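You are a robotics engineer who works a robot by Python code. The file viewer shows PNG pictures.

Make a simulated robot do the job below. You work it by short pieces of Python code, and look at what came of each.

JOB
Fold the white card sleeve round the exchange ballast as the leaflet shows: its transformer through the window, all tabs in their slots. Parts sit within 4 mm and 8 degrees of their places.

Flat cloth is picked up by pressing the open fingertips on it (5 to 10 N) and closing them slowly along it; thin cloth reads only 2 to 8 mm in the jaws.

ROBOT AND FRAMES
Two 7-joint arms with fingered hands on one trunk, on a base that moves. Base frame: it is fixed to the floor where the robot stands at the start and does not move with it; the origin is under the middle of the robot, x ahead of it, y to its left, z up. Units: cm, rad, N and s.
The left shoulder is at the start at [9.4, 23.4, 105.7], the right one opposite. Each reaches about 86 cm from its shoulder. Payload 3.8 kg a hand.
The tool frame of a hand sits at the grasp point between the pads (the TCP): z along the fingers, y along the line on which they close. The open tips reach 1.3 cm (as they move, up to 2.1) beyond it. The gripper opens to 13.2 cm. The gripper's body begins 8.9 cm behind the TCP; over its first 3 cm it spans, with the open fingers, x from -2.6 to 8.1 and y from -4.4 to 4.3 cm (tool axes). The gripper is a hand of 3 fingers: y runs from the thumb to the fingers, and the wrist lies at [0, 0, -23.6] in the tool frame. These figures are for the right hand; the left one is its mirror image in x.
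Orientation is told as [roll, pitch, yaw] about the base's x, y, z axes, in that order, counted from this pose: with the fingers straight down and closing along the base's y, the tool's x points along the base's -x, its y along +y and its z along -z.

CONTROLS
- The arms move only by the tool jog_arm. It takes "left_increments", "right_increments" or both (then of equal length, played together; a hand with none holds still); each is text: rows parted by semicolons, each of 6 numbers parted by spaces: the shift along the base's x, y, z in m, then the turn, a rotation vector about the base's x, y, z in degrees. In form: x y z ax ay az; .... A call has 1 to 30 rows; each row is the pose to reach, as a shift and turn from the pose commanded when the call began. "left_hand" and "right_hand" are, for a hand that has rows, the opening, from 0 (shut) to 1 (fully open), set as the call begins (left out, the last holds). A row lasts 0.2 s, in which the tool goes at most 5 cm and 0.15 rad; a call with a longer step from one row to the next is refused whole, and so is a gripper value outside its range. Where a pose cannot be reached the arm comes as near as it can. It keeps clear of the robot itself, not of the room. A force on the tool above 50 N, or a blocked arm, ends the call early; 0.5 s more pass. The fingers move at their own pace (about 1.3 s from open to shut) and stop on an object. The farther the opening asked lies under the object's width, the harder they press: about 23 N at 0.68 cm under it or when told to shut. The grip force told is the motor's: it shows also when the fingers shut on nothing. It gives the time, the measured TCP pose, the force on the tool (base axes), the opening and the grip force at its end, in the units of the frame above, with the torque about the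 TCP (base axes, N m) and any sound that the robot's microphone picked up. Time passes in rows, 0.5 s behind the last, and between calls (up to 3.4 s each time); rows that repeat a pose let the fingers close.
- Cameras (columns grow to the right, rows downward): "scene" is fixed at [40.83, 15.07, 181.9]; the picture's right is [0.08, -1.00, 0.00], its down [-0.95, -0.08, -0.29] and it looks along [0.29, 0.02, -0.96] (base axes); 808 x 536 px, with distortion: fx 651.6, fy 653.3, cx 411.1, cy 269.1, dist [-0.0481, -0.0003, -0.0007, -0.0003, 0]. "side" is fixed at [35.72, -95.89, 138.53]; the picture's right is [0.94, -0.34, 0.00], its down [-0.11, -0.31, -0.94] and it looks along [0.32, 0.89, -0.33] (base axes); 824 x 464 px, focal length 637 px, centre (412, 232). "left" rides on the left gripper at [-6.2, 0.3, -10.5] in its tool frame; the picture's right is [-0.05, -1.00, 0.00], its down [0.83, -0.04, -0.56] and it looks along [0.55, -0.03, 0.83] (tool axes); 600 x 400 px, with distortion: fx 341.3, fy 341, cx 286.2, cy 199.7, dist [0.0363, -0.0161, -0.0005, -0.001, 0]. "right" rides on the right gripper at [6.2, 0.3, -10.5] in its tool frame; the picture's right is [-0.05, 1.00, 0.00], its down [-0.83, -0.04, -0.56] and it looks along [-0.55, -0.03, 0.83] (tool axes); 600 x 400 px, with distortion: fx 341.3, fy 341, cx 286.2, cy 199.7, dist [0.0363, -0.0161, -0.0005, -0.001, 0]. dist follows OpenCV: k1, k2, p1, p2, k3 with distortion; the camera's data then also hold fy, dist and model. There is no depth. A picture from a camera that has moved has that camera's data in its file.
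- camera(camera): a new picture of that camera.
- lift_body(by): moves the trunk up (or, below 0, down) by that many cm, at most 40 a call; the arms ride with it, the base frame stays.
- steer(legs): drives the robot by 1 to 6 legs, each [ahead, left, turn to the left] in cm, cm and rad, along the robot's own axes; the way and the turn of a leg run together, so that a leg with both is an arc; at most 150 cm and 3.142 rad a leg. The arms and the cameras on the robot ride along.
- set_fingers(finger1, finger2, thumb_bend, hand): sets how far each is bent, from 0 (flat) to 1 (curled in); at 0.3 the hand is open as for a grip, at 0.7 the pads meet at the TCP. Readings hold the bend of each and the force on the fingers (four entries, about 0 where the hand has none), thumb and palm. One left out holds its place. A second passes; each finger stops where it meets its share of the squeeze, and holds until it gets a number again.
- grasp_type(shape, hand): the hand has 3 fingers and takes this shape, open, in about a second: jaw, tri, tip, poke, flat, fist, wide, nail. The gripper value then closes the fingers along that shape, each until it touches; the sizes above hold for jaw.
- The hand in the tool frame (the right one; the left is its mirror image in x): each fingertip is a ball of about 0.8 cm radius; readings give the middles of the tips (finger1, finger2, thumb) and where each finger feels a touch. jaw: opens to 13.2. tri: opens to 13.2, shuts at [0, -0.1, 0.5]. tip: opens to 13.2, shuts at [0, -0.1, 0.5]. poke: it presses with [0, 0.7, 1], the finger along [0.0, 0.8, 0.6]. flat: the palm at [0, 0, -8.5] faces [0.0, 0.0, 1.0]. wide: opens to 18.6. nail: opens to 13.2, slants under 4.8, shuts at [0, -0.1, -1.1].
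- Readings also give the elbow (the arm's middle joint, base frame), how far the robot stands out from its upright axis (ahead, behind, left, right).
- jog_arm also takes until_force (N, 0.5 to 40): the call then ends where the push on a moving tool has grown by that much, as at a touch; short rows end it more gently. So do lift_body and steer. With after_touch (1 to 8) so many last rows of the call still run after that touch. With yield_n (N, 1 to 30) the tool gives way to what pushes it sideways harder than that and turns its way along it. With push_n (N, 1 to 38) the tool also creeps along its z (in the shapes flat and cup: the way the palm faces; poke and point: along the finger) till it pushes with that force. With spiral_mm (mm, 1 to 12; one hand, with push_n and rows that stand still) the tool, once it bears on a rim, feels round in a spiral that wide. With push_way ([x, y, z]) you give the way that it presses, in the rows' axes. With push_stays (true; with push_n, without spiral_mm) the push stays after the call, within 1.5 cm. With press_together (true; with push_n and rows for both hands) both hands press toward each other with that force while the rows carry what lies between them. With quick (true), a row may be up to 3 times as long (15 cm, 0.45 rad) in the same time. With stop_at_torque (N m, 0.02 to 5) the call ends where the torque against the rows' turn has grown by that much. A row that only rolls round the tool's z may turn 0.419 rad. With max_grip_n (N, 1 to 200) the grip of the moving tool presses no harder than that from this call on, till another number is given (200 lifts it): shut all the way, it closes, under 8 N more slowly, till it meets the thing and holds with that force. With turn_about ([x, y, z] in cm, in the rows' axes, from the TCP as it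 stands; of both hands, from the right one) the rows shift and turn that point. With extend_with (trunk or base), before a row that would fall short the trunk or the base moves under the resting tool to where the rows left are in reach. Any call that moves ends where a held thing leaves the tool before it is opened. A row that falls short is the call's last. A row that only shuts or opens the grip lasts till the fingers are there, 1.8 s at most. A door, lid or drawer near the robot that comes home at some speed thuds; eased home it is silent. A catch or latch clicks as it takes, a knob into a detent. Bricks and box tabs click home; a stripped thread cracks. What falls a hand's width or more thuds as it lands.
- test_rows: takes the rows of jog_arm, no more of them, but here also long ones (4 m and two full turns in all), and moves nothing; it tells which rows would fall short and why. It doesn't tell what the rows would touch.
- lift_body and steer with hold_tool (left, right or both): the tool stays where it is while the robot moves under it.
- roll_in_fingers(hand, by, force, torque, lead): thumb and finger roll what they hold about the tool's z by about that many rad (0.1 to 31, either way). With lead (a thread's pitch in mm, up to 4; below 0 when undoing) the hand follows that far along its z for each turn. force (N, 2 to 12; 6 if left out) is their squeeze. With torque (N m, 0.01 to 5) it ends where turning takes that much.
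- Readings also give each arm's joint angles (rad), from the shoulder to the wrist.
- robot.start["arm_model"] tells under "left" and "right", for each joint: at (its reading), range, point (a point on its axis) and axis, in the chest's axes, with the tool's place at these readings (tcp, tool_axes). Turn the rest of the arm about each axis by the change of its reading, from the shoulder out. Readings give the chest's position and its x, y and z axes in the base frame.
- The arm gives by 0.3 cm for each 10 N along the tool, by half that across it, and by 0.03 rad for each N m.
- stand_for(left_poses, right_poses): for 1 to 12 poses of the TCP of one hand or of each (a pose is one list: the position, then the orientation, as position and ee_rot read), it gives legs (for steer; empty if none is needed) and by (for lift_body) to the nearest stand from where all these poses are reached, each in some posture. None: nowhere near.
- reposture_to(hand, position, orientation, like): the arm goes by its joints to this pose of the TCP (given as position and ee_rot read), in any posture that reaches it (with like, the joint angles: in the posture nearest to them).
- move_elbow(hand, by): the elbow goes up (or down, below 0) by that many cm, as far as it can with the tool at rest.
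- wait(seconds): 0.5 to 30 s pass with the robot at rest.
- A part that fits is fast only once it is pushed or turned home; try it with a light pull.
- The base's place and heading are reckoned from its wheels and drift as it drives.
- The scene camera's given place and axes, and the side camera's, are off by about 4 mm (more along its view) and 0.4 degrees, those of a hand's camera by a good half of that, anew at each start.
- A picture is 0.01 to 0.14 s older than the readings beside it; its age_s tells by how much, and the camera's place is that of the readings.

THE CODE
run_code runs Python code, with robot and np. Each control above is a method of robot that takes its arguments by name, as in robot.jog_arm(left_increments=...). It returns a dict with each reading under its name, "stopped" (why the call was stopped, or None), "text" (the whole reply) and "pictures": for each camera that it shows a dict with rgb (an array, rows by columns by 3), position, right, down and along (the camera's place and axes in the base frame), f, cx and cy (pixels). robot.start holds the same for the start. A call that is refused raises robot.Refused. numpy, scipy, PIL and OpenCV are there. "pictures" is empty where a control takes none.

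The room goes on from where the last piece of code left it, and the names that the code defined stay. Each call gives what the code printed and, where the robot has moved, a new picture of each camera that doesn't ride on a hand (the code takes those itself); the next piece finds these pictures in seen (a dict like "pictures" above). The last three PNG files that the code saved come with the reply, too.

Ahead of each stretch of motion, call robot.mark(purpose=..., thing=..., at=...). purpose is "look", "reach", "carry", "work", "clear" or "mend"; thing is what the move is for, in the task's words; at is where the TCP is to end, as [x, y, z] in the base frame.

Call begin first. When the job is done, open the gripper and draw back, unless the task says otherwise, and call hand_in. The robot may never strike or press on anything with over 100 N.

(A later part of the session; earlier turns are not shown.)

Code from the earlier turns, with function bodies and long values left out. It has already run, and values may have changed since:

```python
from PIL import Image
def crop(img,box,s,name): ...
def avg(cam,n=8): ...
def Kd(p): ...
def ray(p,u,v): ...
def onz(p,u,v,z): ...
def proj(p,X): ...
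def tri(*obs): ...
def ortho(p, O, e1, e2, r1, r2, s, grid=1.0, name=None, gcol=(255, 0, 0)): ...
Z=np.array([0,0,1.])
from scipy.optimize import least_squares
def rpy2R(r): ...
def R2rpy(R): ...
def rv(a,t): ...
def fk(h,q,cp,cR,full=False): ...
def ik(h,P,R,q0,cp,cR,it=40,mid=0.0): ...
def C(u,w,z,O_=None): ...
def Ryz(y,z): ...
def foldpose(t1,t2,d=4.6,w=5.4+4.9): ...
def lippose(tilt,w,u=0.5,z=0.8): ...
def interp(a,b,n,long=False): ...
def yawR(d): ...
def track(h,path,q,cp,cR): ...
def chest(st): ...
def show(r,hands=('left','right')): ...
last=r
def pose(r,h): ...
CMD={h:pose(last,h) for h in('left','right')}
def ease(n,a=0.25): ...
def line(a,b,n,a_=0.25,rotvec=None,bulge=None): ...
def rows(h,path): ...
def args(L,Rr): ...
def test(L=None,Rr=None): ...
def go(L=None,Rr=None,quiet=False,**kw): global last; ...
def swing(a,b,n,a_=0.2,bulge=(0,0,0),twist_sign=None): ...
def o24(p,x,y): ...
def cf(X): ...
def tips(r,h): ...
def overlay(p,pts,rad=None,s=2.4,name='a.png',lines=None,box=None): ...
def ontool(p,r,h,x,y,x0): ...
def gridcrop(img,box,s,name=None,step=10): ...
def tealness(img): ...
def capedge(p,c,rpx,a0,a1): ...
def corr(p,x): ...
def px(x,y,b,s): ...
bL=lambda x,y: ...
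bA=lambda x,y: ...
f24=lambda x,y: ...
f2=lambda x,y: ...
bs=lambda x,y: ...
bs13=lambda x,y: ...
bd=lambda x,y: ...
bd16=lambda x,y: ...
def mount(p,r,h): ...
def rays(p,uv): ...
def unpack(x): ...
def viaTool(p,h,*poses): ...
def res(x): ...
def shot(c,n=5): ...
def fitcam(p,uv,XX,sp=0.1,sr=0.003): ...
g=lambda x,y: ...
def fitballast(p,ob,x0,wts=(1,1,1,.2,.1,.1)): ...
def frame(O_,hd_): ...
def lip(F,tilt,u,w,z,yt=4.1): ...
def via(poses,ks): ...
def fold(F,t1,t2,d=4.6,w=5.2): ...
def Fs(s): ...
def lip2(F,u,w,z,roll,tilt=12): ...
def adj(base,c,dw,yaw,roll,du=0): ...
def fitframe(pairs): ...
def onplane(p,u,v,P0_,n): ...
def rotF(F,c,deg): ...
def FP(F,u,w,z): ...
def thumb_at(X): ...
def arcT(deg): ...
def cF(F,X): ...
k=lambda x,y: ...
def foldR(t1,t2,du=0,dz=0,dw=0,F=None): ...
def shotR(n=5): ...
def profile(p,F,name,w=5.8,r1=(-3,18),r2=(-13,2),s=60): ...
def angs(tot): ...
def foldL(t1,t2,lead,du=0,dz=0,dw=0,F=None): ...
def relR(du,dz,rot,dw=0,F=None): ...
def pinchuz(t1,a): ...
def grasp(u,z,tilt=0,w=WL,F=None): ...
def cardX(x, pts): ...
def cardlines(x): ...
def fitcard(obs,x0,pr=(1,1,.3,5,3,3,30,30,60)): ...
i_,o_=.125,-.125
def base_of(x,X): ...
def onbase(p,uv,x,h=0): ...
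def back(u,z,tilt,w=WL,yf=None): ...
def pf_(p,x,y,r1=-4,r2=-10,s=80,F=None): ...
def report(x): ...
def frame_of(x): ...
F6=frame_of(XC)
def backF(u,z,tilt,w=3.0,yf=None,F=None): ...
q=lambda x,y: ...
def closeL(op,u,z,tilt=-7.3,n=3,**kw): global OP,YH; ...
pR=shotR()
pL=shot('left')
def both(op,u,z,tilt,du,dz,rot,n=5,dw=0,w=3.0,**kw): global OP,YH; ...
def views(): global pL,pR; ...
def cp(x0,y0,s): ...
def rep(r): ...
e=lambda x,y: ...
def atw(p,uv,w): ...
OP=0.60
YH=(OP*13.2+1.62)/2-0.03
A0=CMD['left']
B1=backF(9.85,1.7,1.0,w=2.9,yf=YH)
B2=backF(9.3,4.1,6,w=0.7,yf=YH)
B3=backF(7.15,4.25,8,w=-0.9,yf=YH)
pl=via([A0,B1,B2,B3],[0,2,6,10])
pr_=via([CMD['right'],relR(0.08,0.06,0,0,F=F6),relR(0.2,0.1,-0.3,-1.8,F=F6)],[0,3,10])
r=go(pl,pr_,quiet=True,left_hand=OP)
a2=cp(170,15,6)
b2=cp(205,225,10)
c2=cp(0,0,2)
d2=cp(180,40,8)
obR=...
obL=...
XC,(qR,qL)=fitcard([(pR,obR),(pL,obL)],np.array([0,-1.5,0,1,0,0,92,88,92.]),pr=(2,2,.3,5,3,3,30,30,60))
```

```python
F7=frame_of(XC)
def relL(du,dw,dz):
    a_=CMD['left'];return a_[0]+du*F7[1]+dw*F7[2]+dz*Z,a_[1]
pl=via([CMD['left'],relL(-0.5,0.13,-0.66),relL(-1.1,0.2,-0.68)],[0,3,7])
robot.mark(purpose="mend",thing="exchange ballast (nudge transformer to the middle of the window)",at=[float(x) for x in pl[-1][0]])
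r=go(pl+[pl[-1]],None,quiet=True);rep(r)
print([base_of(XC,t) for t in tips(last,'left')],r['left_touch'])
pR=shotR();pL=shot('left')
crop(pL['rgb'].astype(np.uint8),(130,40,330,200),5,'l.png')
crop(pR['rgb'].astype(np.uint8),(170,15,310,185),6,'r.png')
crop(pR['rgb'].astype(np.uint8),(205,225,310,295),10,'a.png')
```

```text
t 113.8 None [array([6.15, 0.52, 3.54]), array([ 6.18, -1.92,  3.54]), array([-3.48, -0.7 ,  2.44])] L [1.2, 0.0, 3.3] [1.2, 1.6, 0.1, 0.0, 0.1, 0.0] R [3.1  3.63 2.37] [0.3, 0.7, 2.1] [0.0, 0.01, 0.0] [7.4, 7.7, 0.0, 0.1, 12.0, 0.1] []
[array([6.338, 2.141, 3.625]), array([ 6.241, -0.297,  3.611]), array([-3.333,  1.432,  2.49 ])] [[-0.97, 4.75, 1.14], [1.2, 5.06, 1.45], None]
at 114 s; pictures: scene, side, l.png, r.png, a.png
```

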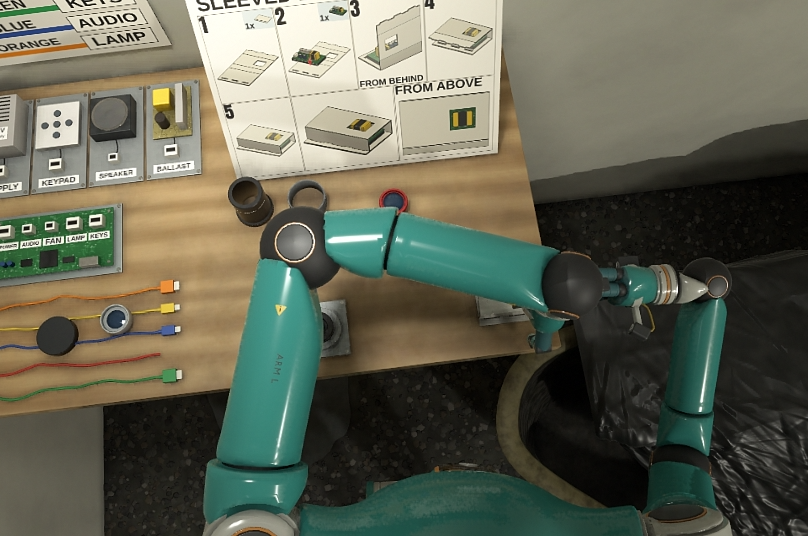

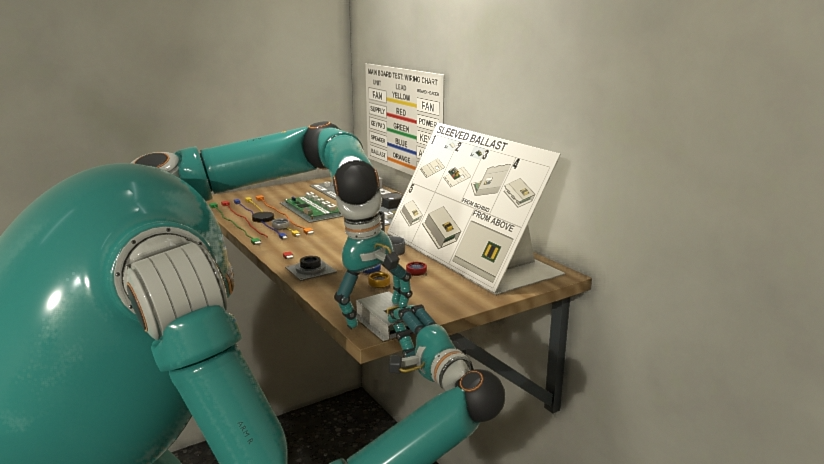

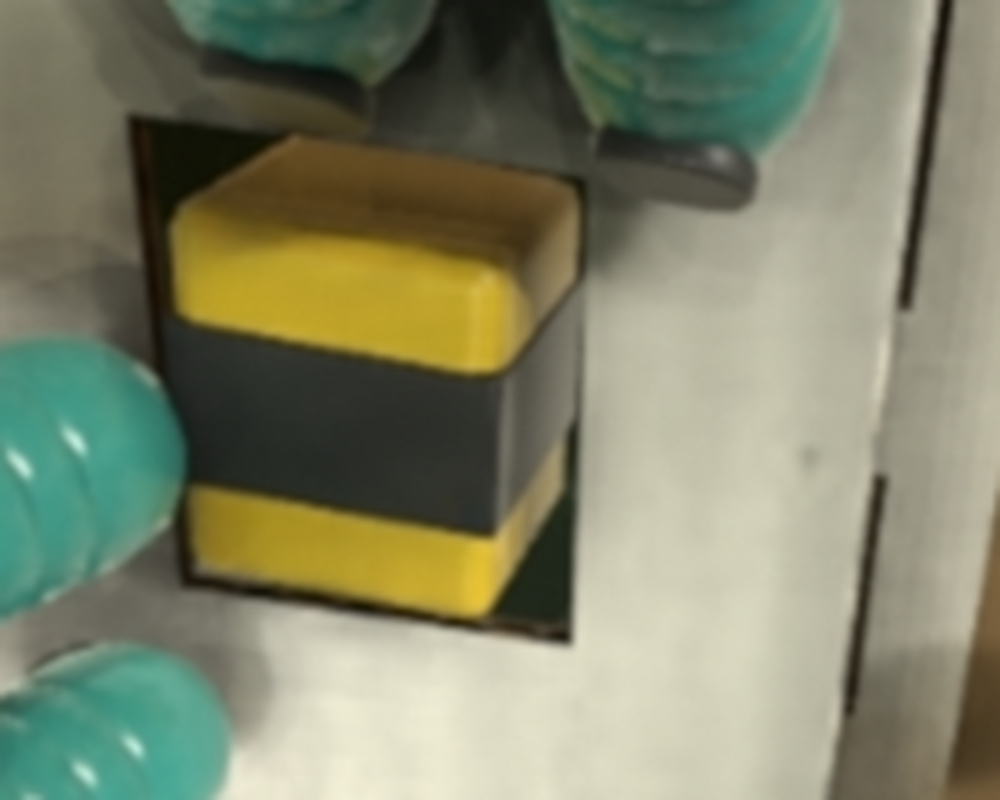

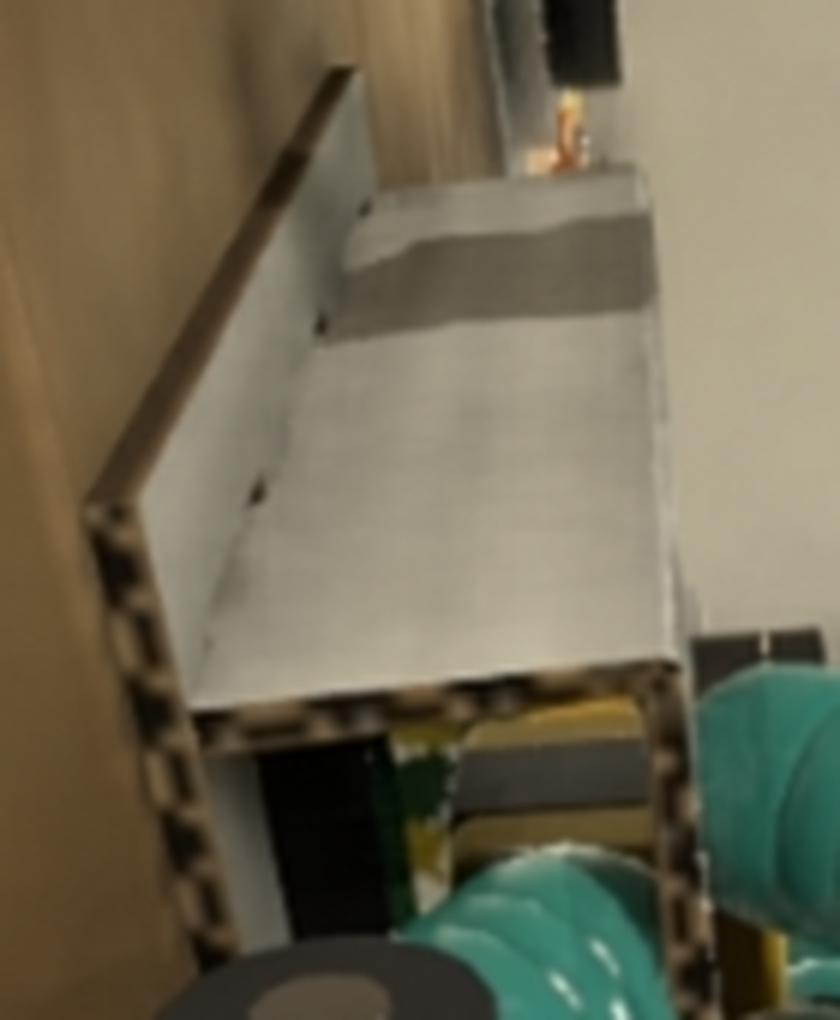

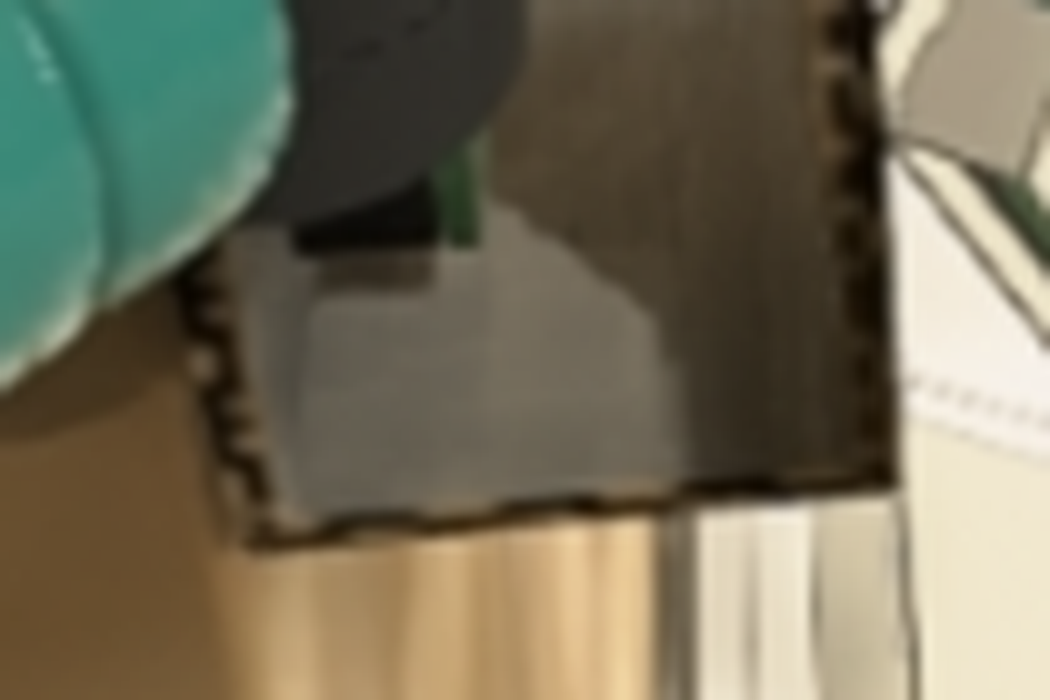

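```python
d3=cp(130,40,5)
def viawin(p,corners,band,h=0.41):
    # homography-free: refine camera on the four window corners, then read the band on its top plane
    W4=cardX(XC,[(2,12.6,3.98,o_),(2,15.6,3.98,o_),(2,15.6,.63,o_),(2,12.6,.63,o_)])
    s=least_squares(lambda c_:np.r_[c_[:3]/0.3,c_[3:]/0.01,((proj(corr(p,c_),W4)-np.array(corners))/0.4).ravel()],np.zeros(6))
    q=corr(p,s.x);B=np.array([onbase(q,b_,XC,3.15) for b_ in band]);print(B.round(2),'centre',B.mean(0).round(2),'yaw',np.degrees(np.arctan2((B[0]+B[3]-B[1]-B[2])[1],(B[0]+B[3]-B[1]-B[2])[0])).round(1),s.x.round(3));return q
q=viawin(pL,[d3(128,114),d3(587,177),d3(572,644),d3(182,586)],[d3(163,317),d3(505,378),d3(495,537),d3(178,483)])
print('RR',atw(corr(pR,np.zeros(6)),b2(296,250),4.7),'before',atw(corr(pR,np.zeros(6)),b2(307,305),4.7))
```

```text
[[5.74 2.84 3.15]
 [3.44 2.77 3.15]
 [3.51 1.62 3.15]
 [5.77 1.66 3.15]] centre [4.62 2.22 3.15] yaw 1.4 [-0.024  0.152  0.031  0.01  -0.004 -0.005]
RR [7.39 4.7  0.01] before [7.74 4.7  0.01]
at 114 s; pictures: none, as the robot has not moved
```

```python
a_=CMD['right'];wd=-a_[1][:,2].copy();wd[2]=0;wd/=np.linalg.norm(wd)
pr_=via([a_,(a_[0]+0.25*wd+0.03*Z,a_[1]),(a_[0]+1.8*wd+0.06*Z,a_[1]),(a_[0]+4.5*wd+0.2*Z,a_[1])],[0,1,4,7])
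pl=via([CMD['left'],relL(0.05,0,0.02),relL(0.15,0,0.1),relL(0.5,0,1.2),relL(1.0,0,4.0)],[0,1,3,5,7])
robot.mark(purpose="clear",thing="white card sleeve with the exchange ballast",at=[float(x) for x in pr_[-1][0]])
r=go(pl,pr_,quiet=True,right_hand=0.042);rep(r)
OFF=CMD['right'][0]-pose(r,'right')[0]
pR=shotR();pL=shot('left')
crop(pL['rgb'].astype(np.uint8),(100,0,450,300),3.2,'l.png')
crop(pR['rgb'].astype(np.uint8),(170,0,370,260),4,'r.png')
```

```text
t 115.6 None [array([6.87, 0.45, 7.61]), array([ 7.04, -1.99,  7.59]), array([-2.61, -0.76,  6.49])] L [0.0, 0.9, -0.2] [0.0, 0.0, 0.0, 0.0, 0.0, 0.0] R [2.58 8.21 2.6 ] [0.7, -0.9, -0.7] [-0.03, -0.01, 0.0] [0.0, 0.0, 0.0, 0.0, 0.1, 0.0] []
at 116 s; pictures: scene, side, l.png, r.png
```

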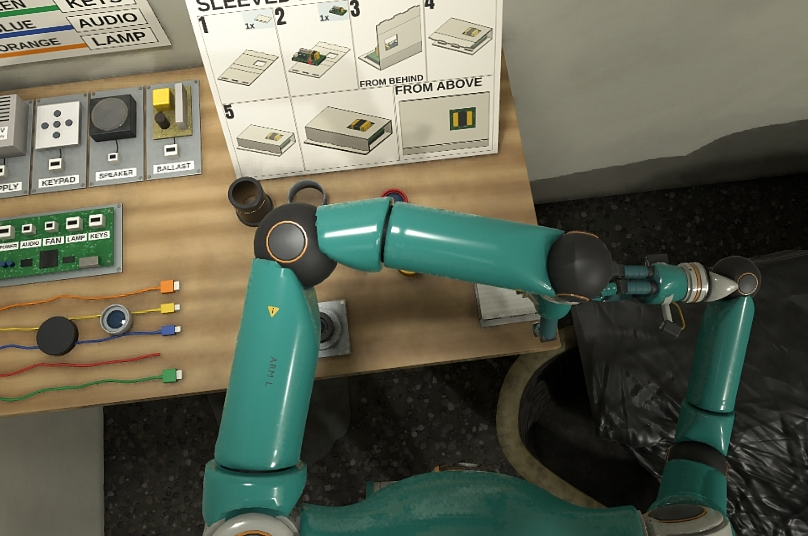

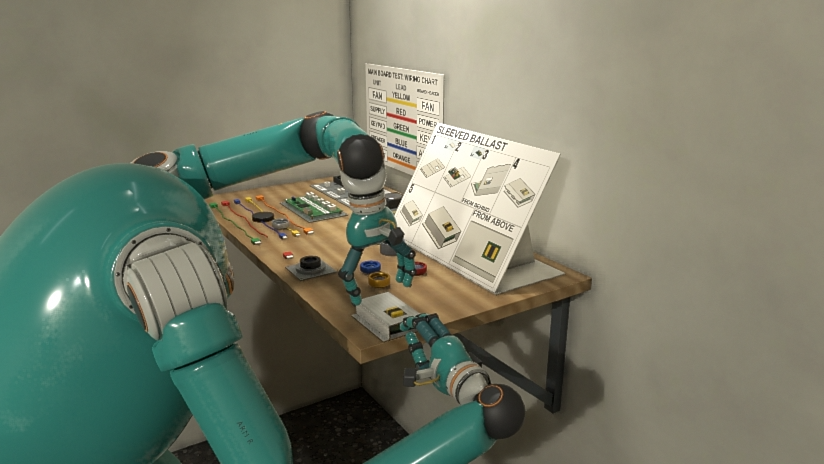

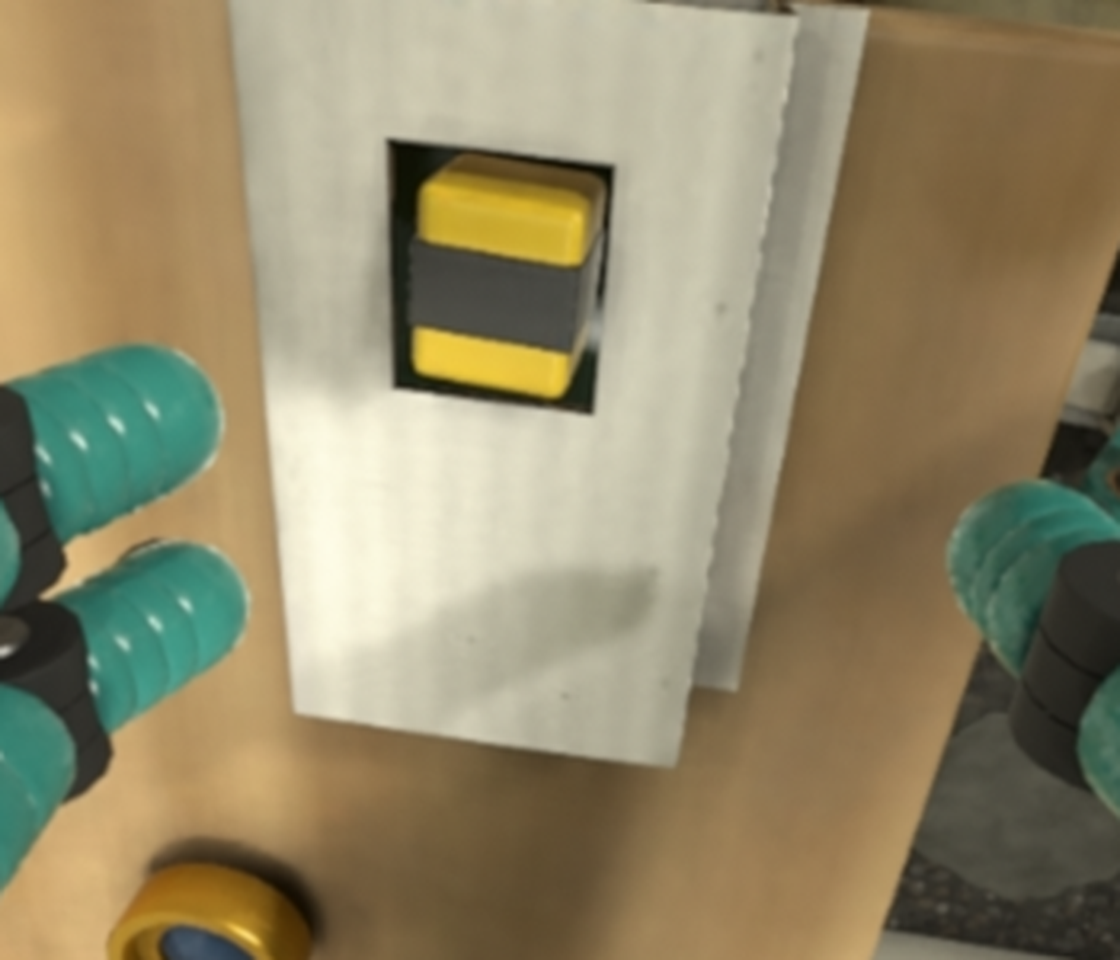

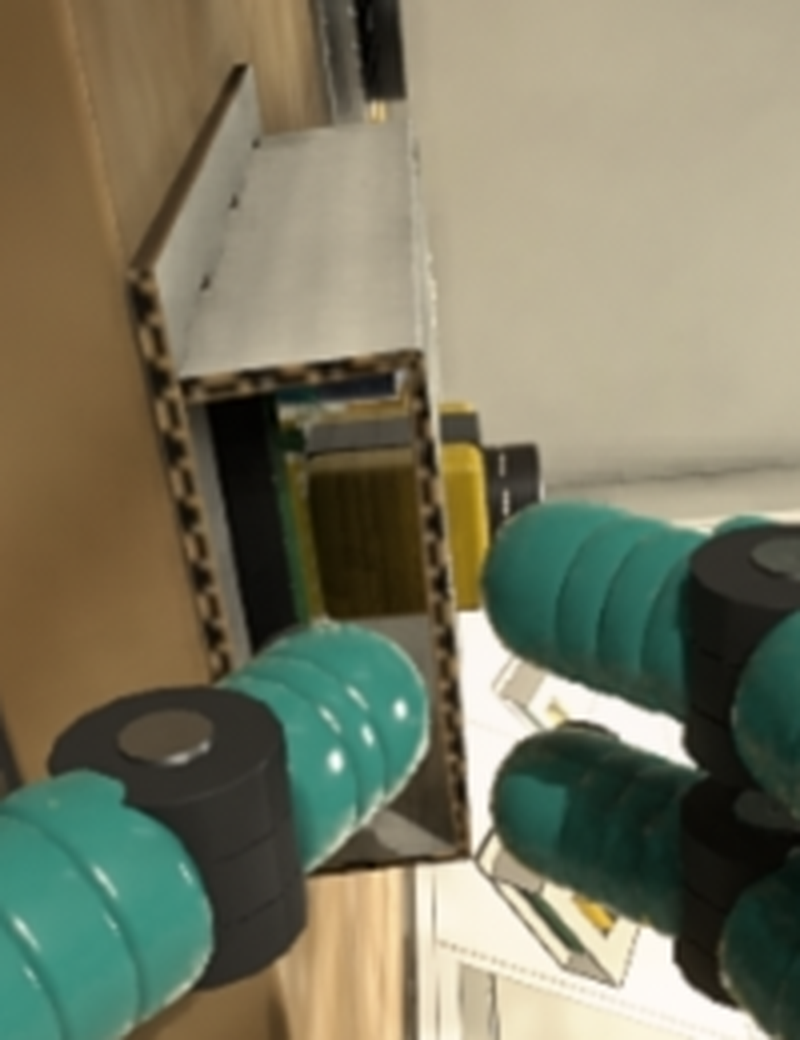

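```python
a3=cp(170,0,4);c3=cp(100,0,3.2)
obR=[(a3(154,267),(0,0,5.8,i_)),(a3(128,270),(0,0,5.8,o_)),(a3(249,65),(0,0,-5.8,i_)),(a3(236,66),(0,0,-5.8,o_)),
(a3(180,380),(3,20,5.8,o_)),(a3(261,140),(3,20,-5.8,o_)),(a3(413,363),(2,17.48,5.8,0)),(a3(459,852),(1,10.72,5.8,0))]
obL=[(c3(294,712),(2,10.72,-5.8,o_)),(c3(676,768),(2,17.48,-5.8,o_)),(c3(869,11),(0,0,5.8,i_)),(c3(739,691),(0,0,-5.8,i_)),(c3(386,138),(2,12.6,3.98,o_)),(c3(616,166),(2,15.6,3.98,o_)),(c3(594,414),(2,15.6,.63,o_)),(c3(393,388),(2,12.6,.63,o_))]
XC,(qR,qL)=fitcard([(pR,obR),(pL,obL)],np.array([-.5,-1.6,0,2,0,0,90,90,90.]),pr=(2,2,.3,5,3,3,30,30,60))
B=np.array([onbase(qL,c3(*p),XC,3.15) for p in[(410,243),(581,267),(573,353),(408,326)]]);print(B.round(2),B.mean(0).round(2))
print('tab',base_of(XC,cardX(XC,[(3,20.37,3.8,0)])[0]))
aL=CMD['left'];aR=CMD['right']
pl=via([aL,(aL[0]+np.array([-2,2,7.]),aL[1]),(aL[0]+np.array([-13,15,13.]),aL[1])],[0,4,11])
pr_=via([aR,(aR[0]+5*wd+np.array([-1,0,2.]),aR[1]),(aR[0]+10*wd+np.array([-9,0,9.]),aR[1])],[0,4,11])
print(robot.test_rows(**args(pl,pr_))['text'][:600])
```

```text
du dw dz yaw roll pitch t1 t2 t3 [-0.55 -1.52 -0.1   3.07  0.09 -0.71 91.53 89.27 92.79] rms 0.62 [array([ 0.04, -0.01, -0.06]), array([-0.04,  0.01,  0.05])]
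[[5.58 2.83 3.15]
 [3.28 2.8  3.15]
 [3.31 1.64 3.15]
 [5.63 1.72 3.15]] [4.45 2.25 3.15]
tab [ 1.298  3.8   -0.335]
every row is in reach
left fingertips at the last pose, as now bent (base frame): [[56.8, 15.5, 105.8], [56.3, 17.9, 105.8], [47.3, 14.3, 104.6]]
right fingertips at the last pose, as now bent (base frame): [[59.0, -17.6, 98.1], [61.3, -17.3, 97.9], [60.1, -17.6, 95.9]]
at 116 s; pictures: scene, side
```

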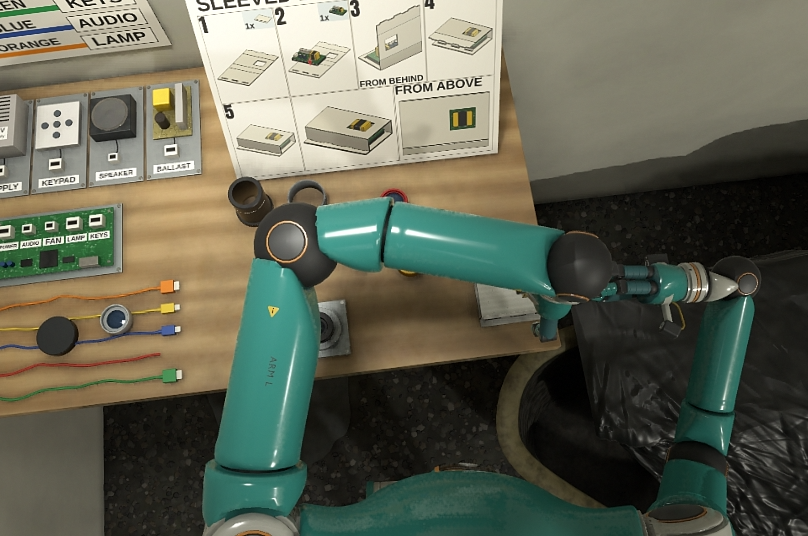

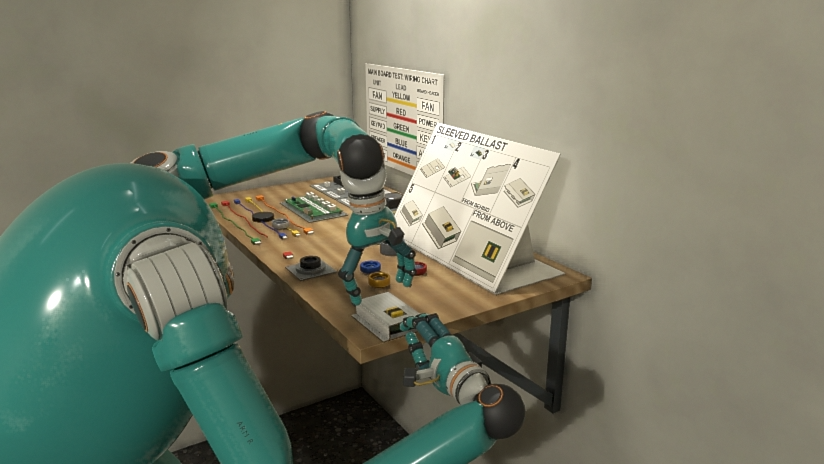

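```python
pl=via([aL,(aL[0]+np.array([-1.5,2.5,6.5]),aL[1]),(aL[0]+np.array([-8,17,12.]),aL[1])],[0,4,11])
robot.mark(purpose="clear",thing="white card sleeve with the exchange ballast",at=[float(x) for x in pr_[-1][0]])
r=go(pl,pr_,quiet=True,left_hand=1.0,right_hand=1.0);rep(r)
print(r['left_finger_gap'],r['right_finger_gap'],r['left_position'],r['right_position'])
s1=avg('scene',4);s2=avg('side',4)
crop(s1['rgb'].astype(np.uint8),(380,60,620,370),3.5,'a.png')
crop(s2['rgb'].astype(np.uint8),(320,200,520,370),5,'b.png')
Image.fromarray(robot.start['pictures']['scene']['rgb']).save('start.png')
```

```text
t 118.3 None [array([  6.12, -18.  ,  19.82]), array([  6.12, -20.44,  19.8 ]), array([ -8.68, -19.31,  17.87])] L [0.4, -0.5, -0.8] [0.1, 0.0, 0.1, 0.1, 0.0, 0.0] R [-6.94 15.8  11.66] [-0.3, -0.7, -0.1] [0.05, 0.01, 0.01] [0.0, 0.1, 0.0, 0.0, 0.0, 0.1] []
13.16 13.05 [56.8, 17.4, 104.63] [60.29, -17.94, 96.98]
at 118 s; pictures: scene, side, a.png, b.png, start.png
```

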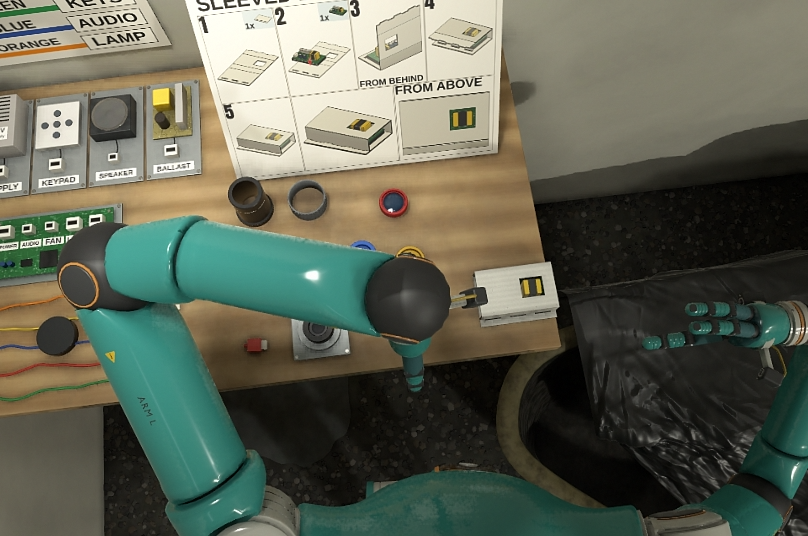

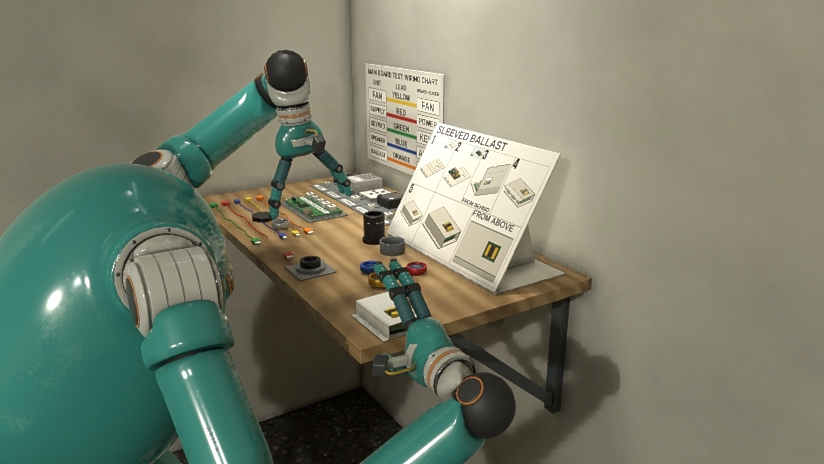

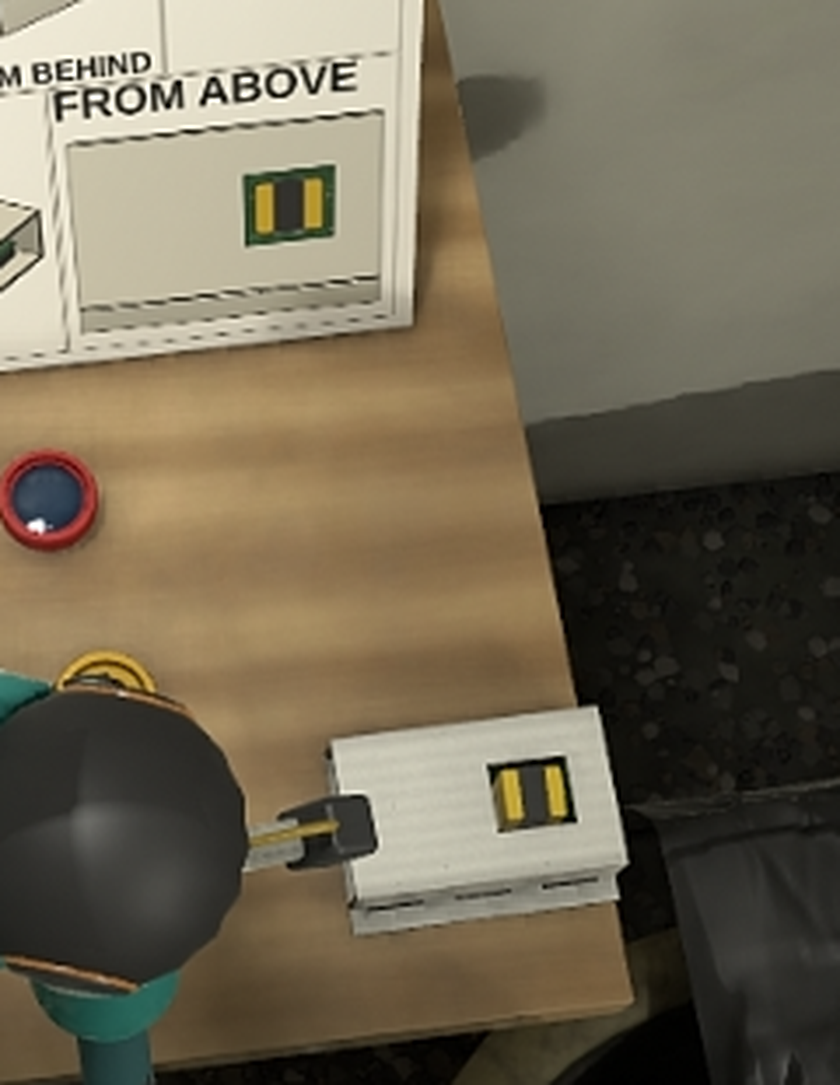

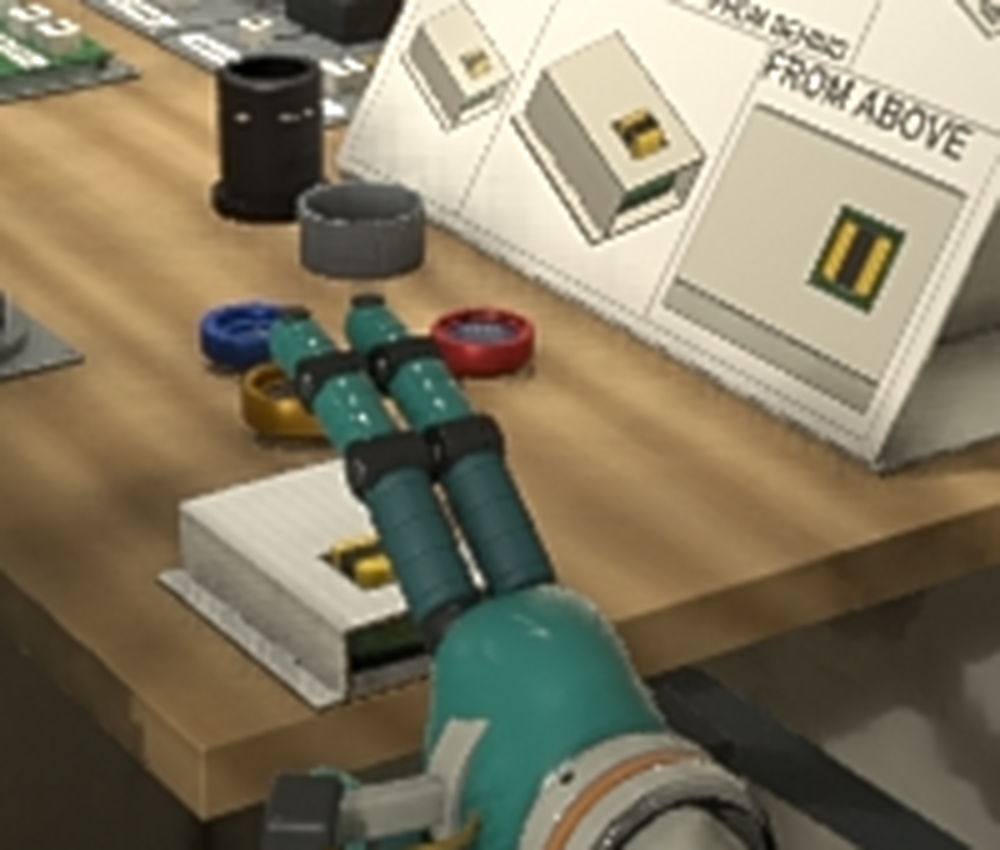

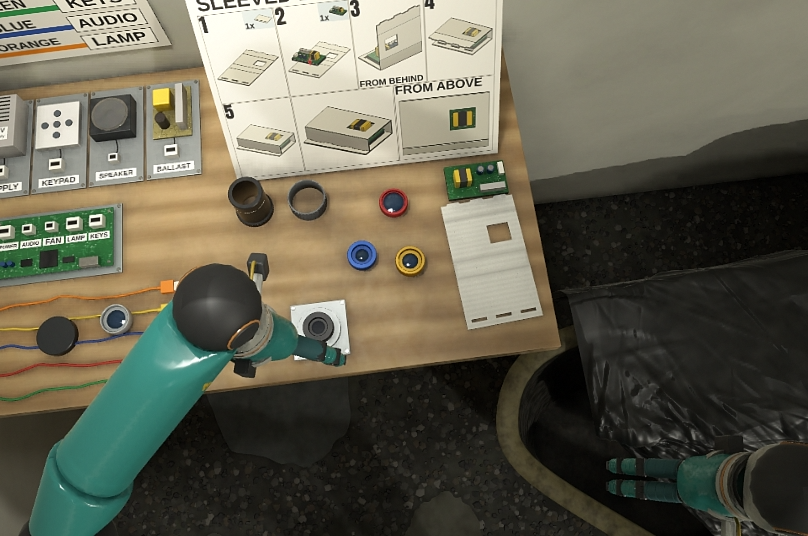

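```python
OFF=CMD['right'][0]-pose(last,'right')[0]
pR=shotR();pL=shot('left')
uv=proj(pR,cardX(XC,[(0,4,0,1.5)]))[0];print(uv)
bx=(max(0,int(uv[0]-70)),max(0,int(uv[1]-85)),min(600,int(uv[0]+70)),min(400,int(uv[1]+85)))
crop(pR['rgb'].astype(np.uint8),(0,0,600,400),2,'r.png')
crop(pR['rgb'].astype(np.uint8),bx,6,'a.png')
crop(s1['rgb'].astype(np.uint8),(465,250,570,335),10,'b.png')
```

```text
[178.369 172.989]
at 118 s; pictures: r.png, a.png, b.png
```

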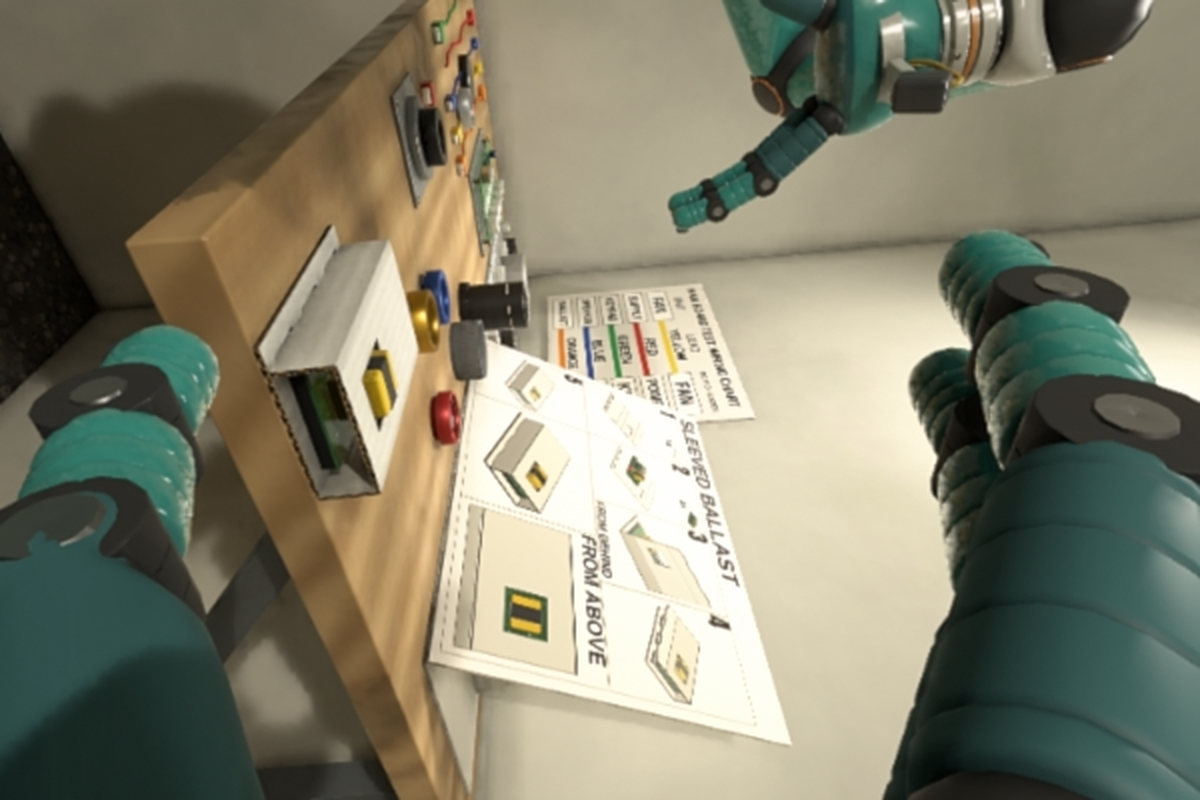

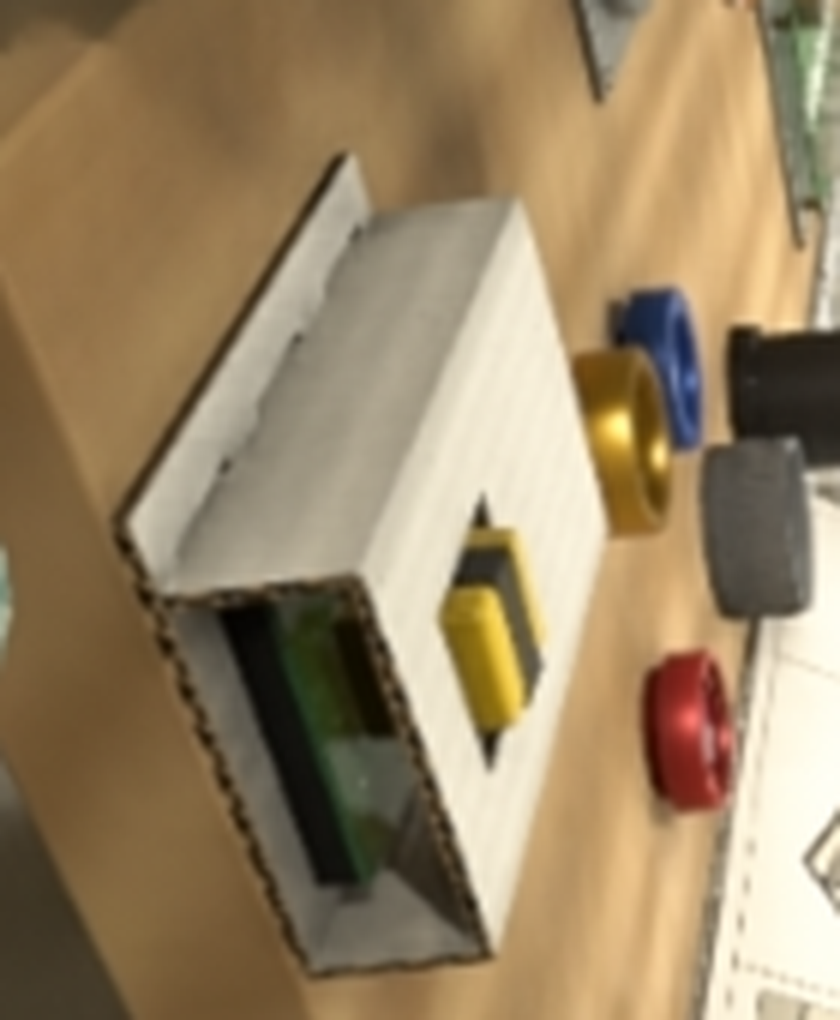

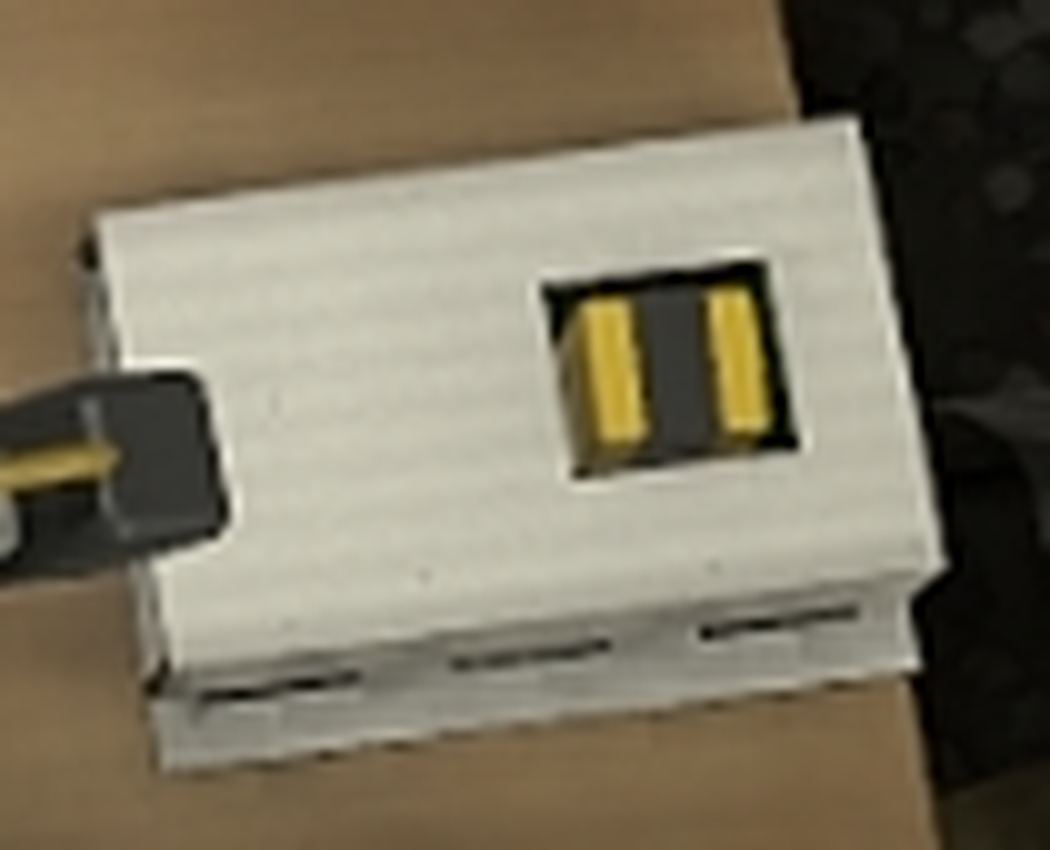

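Request:
hand_in()

```text
Handed in.
```

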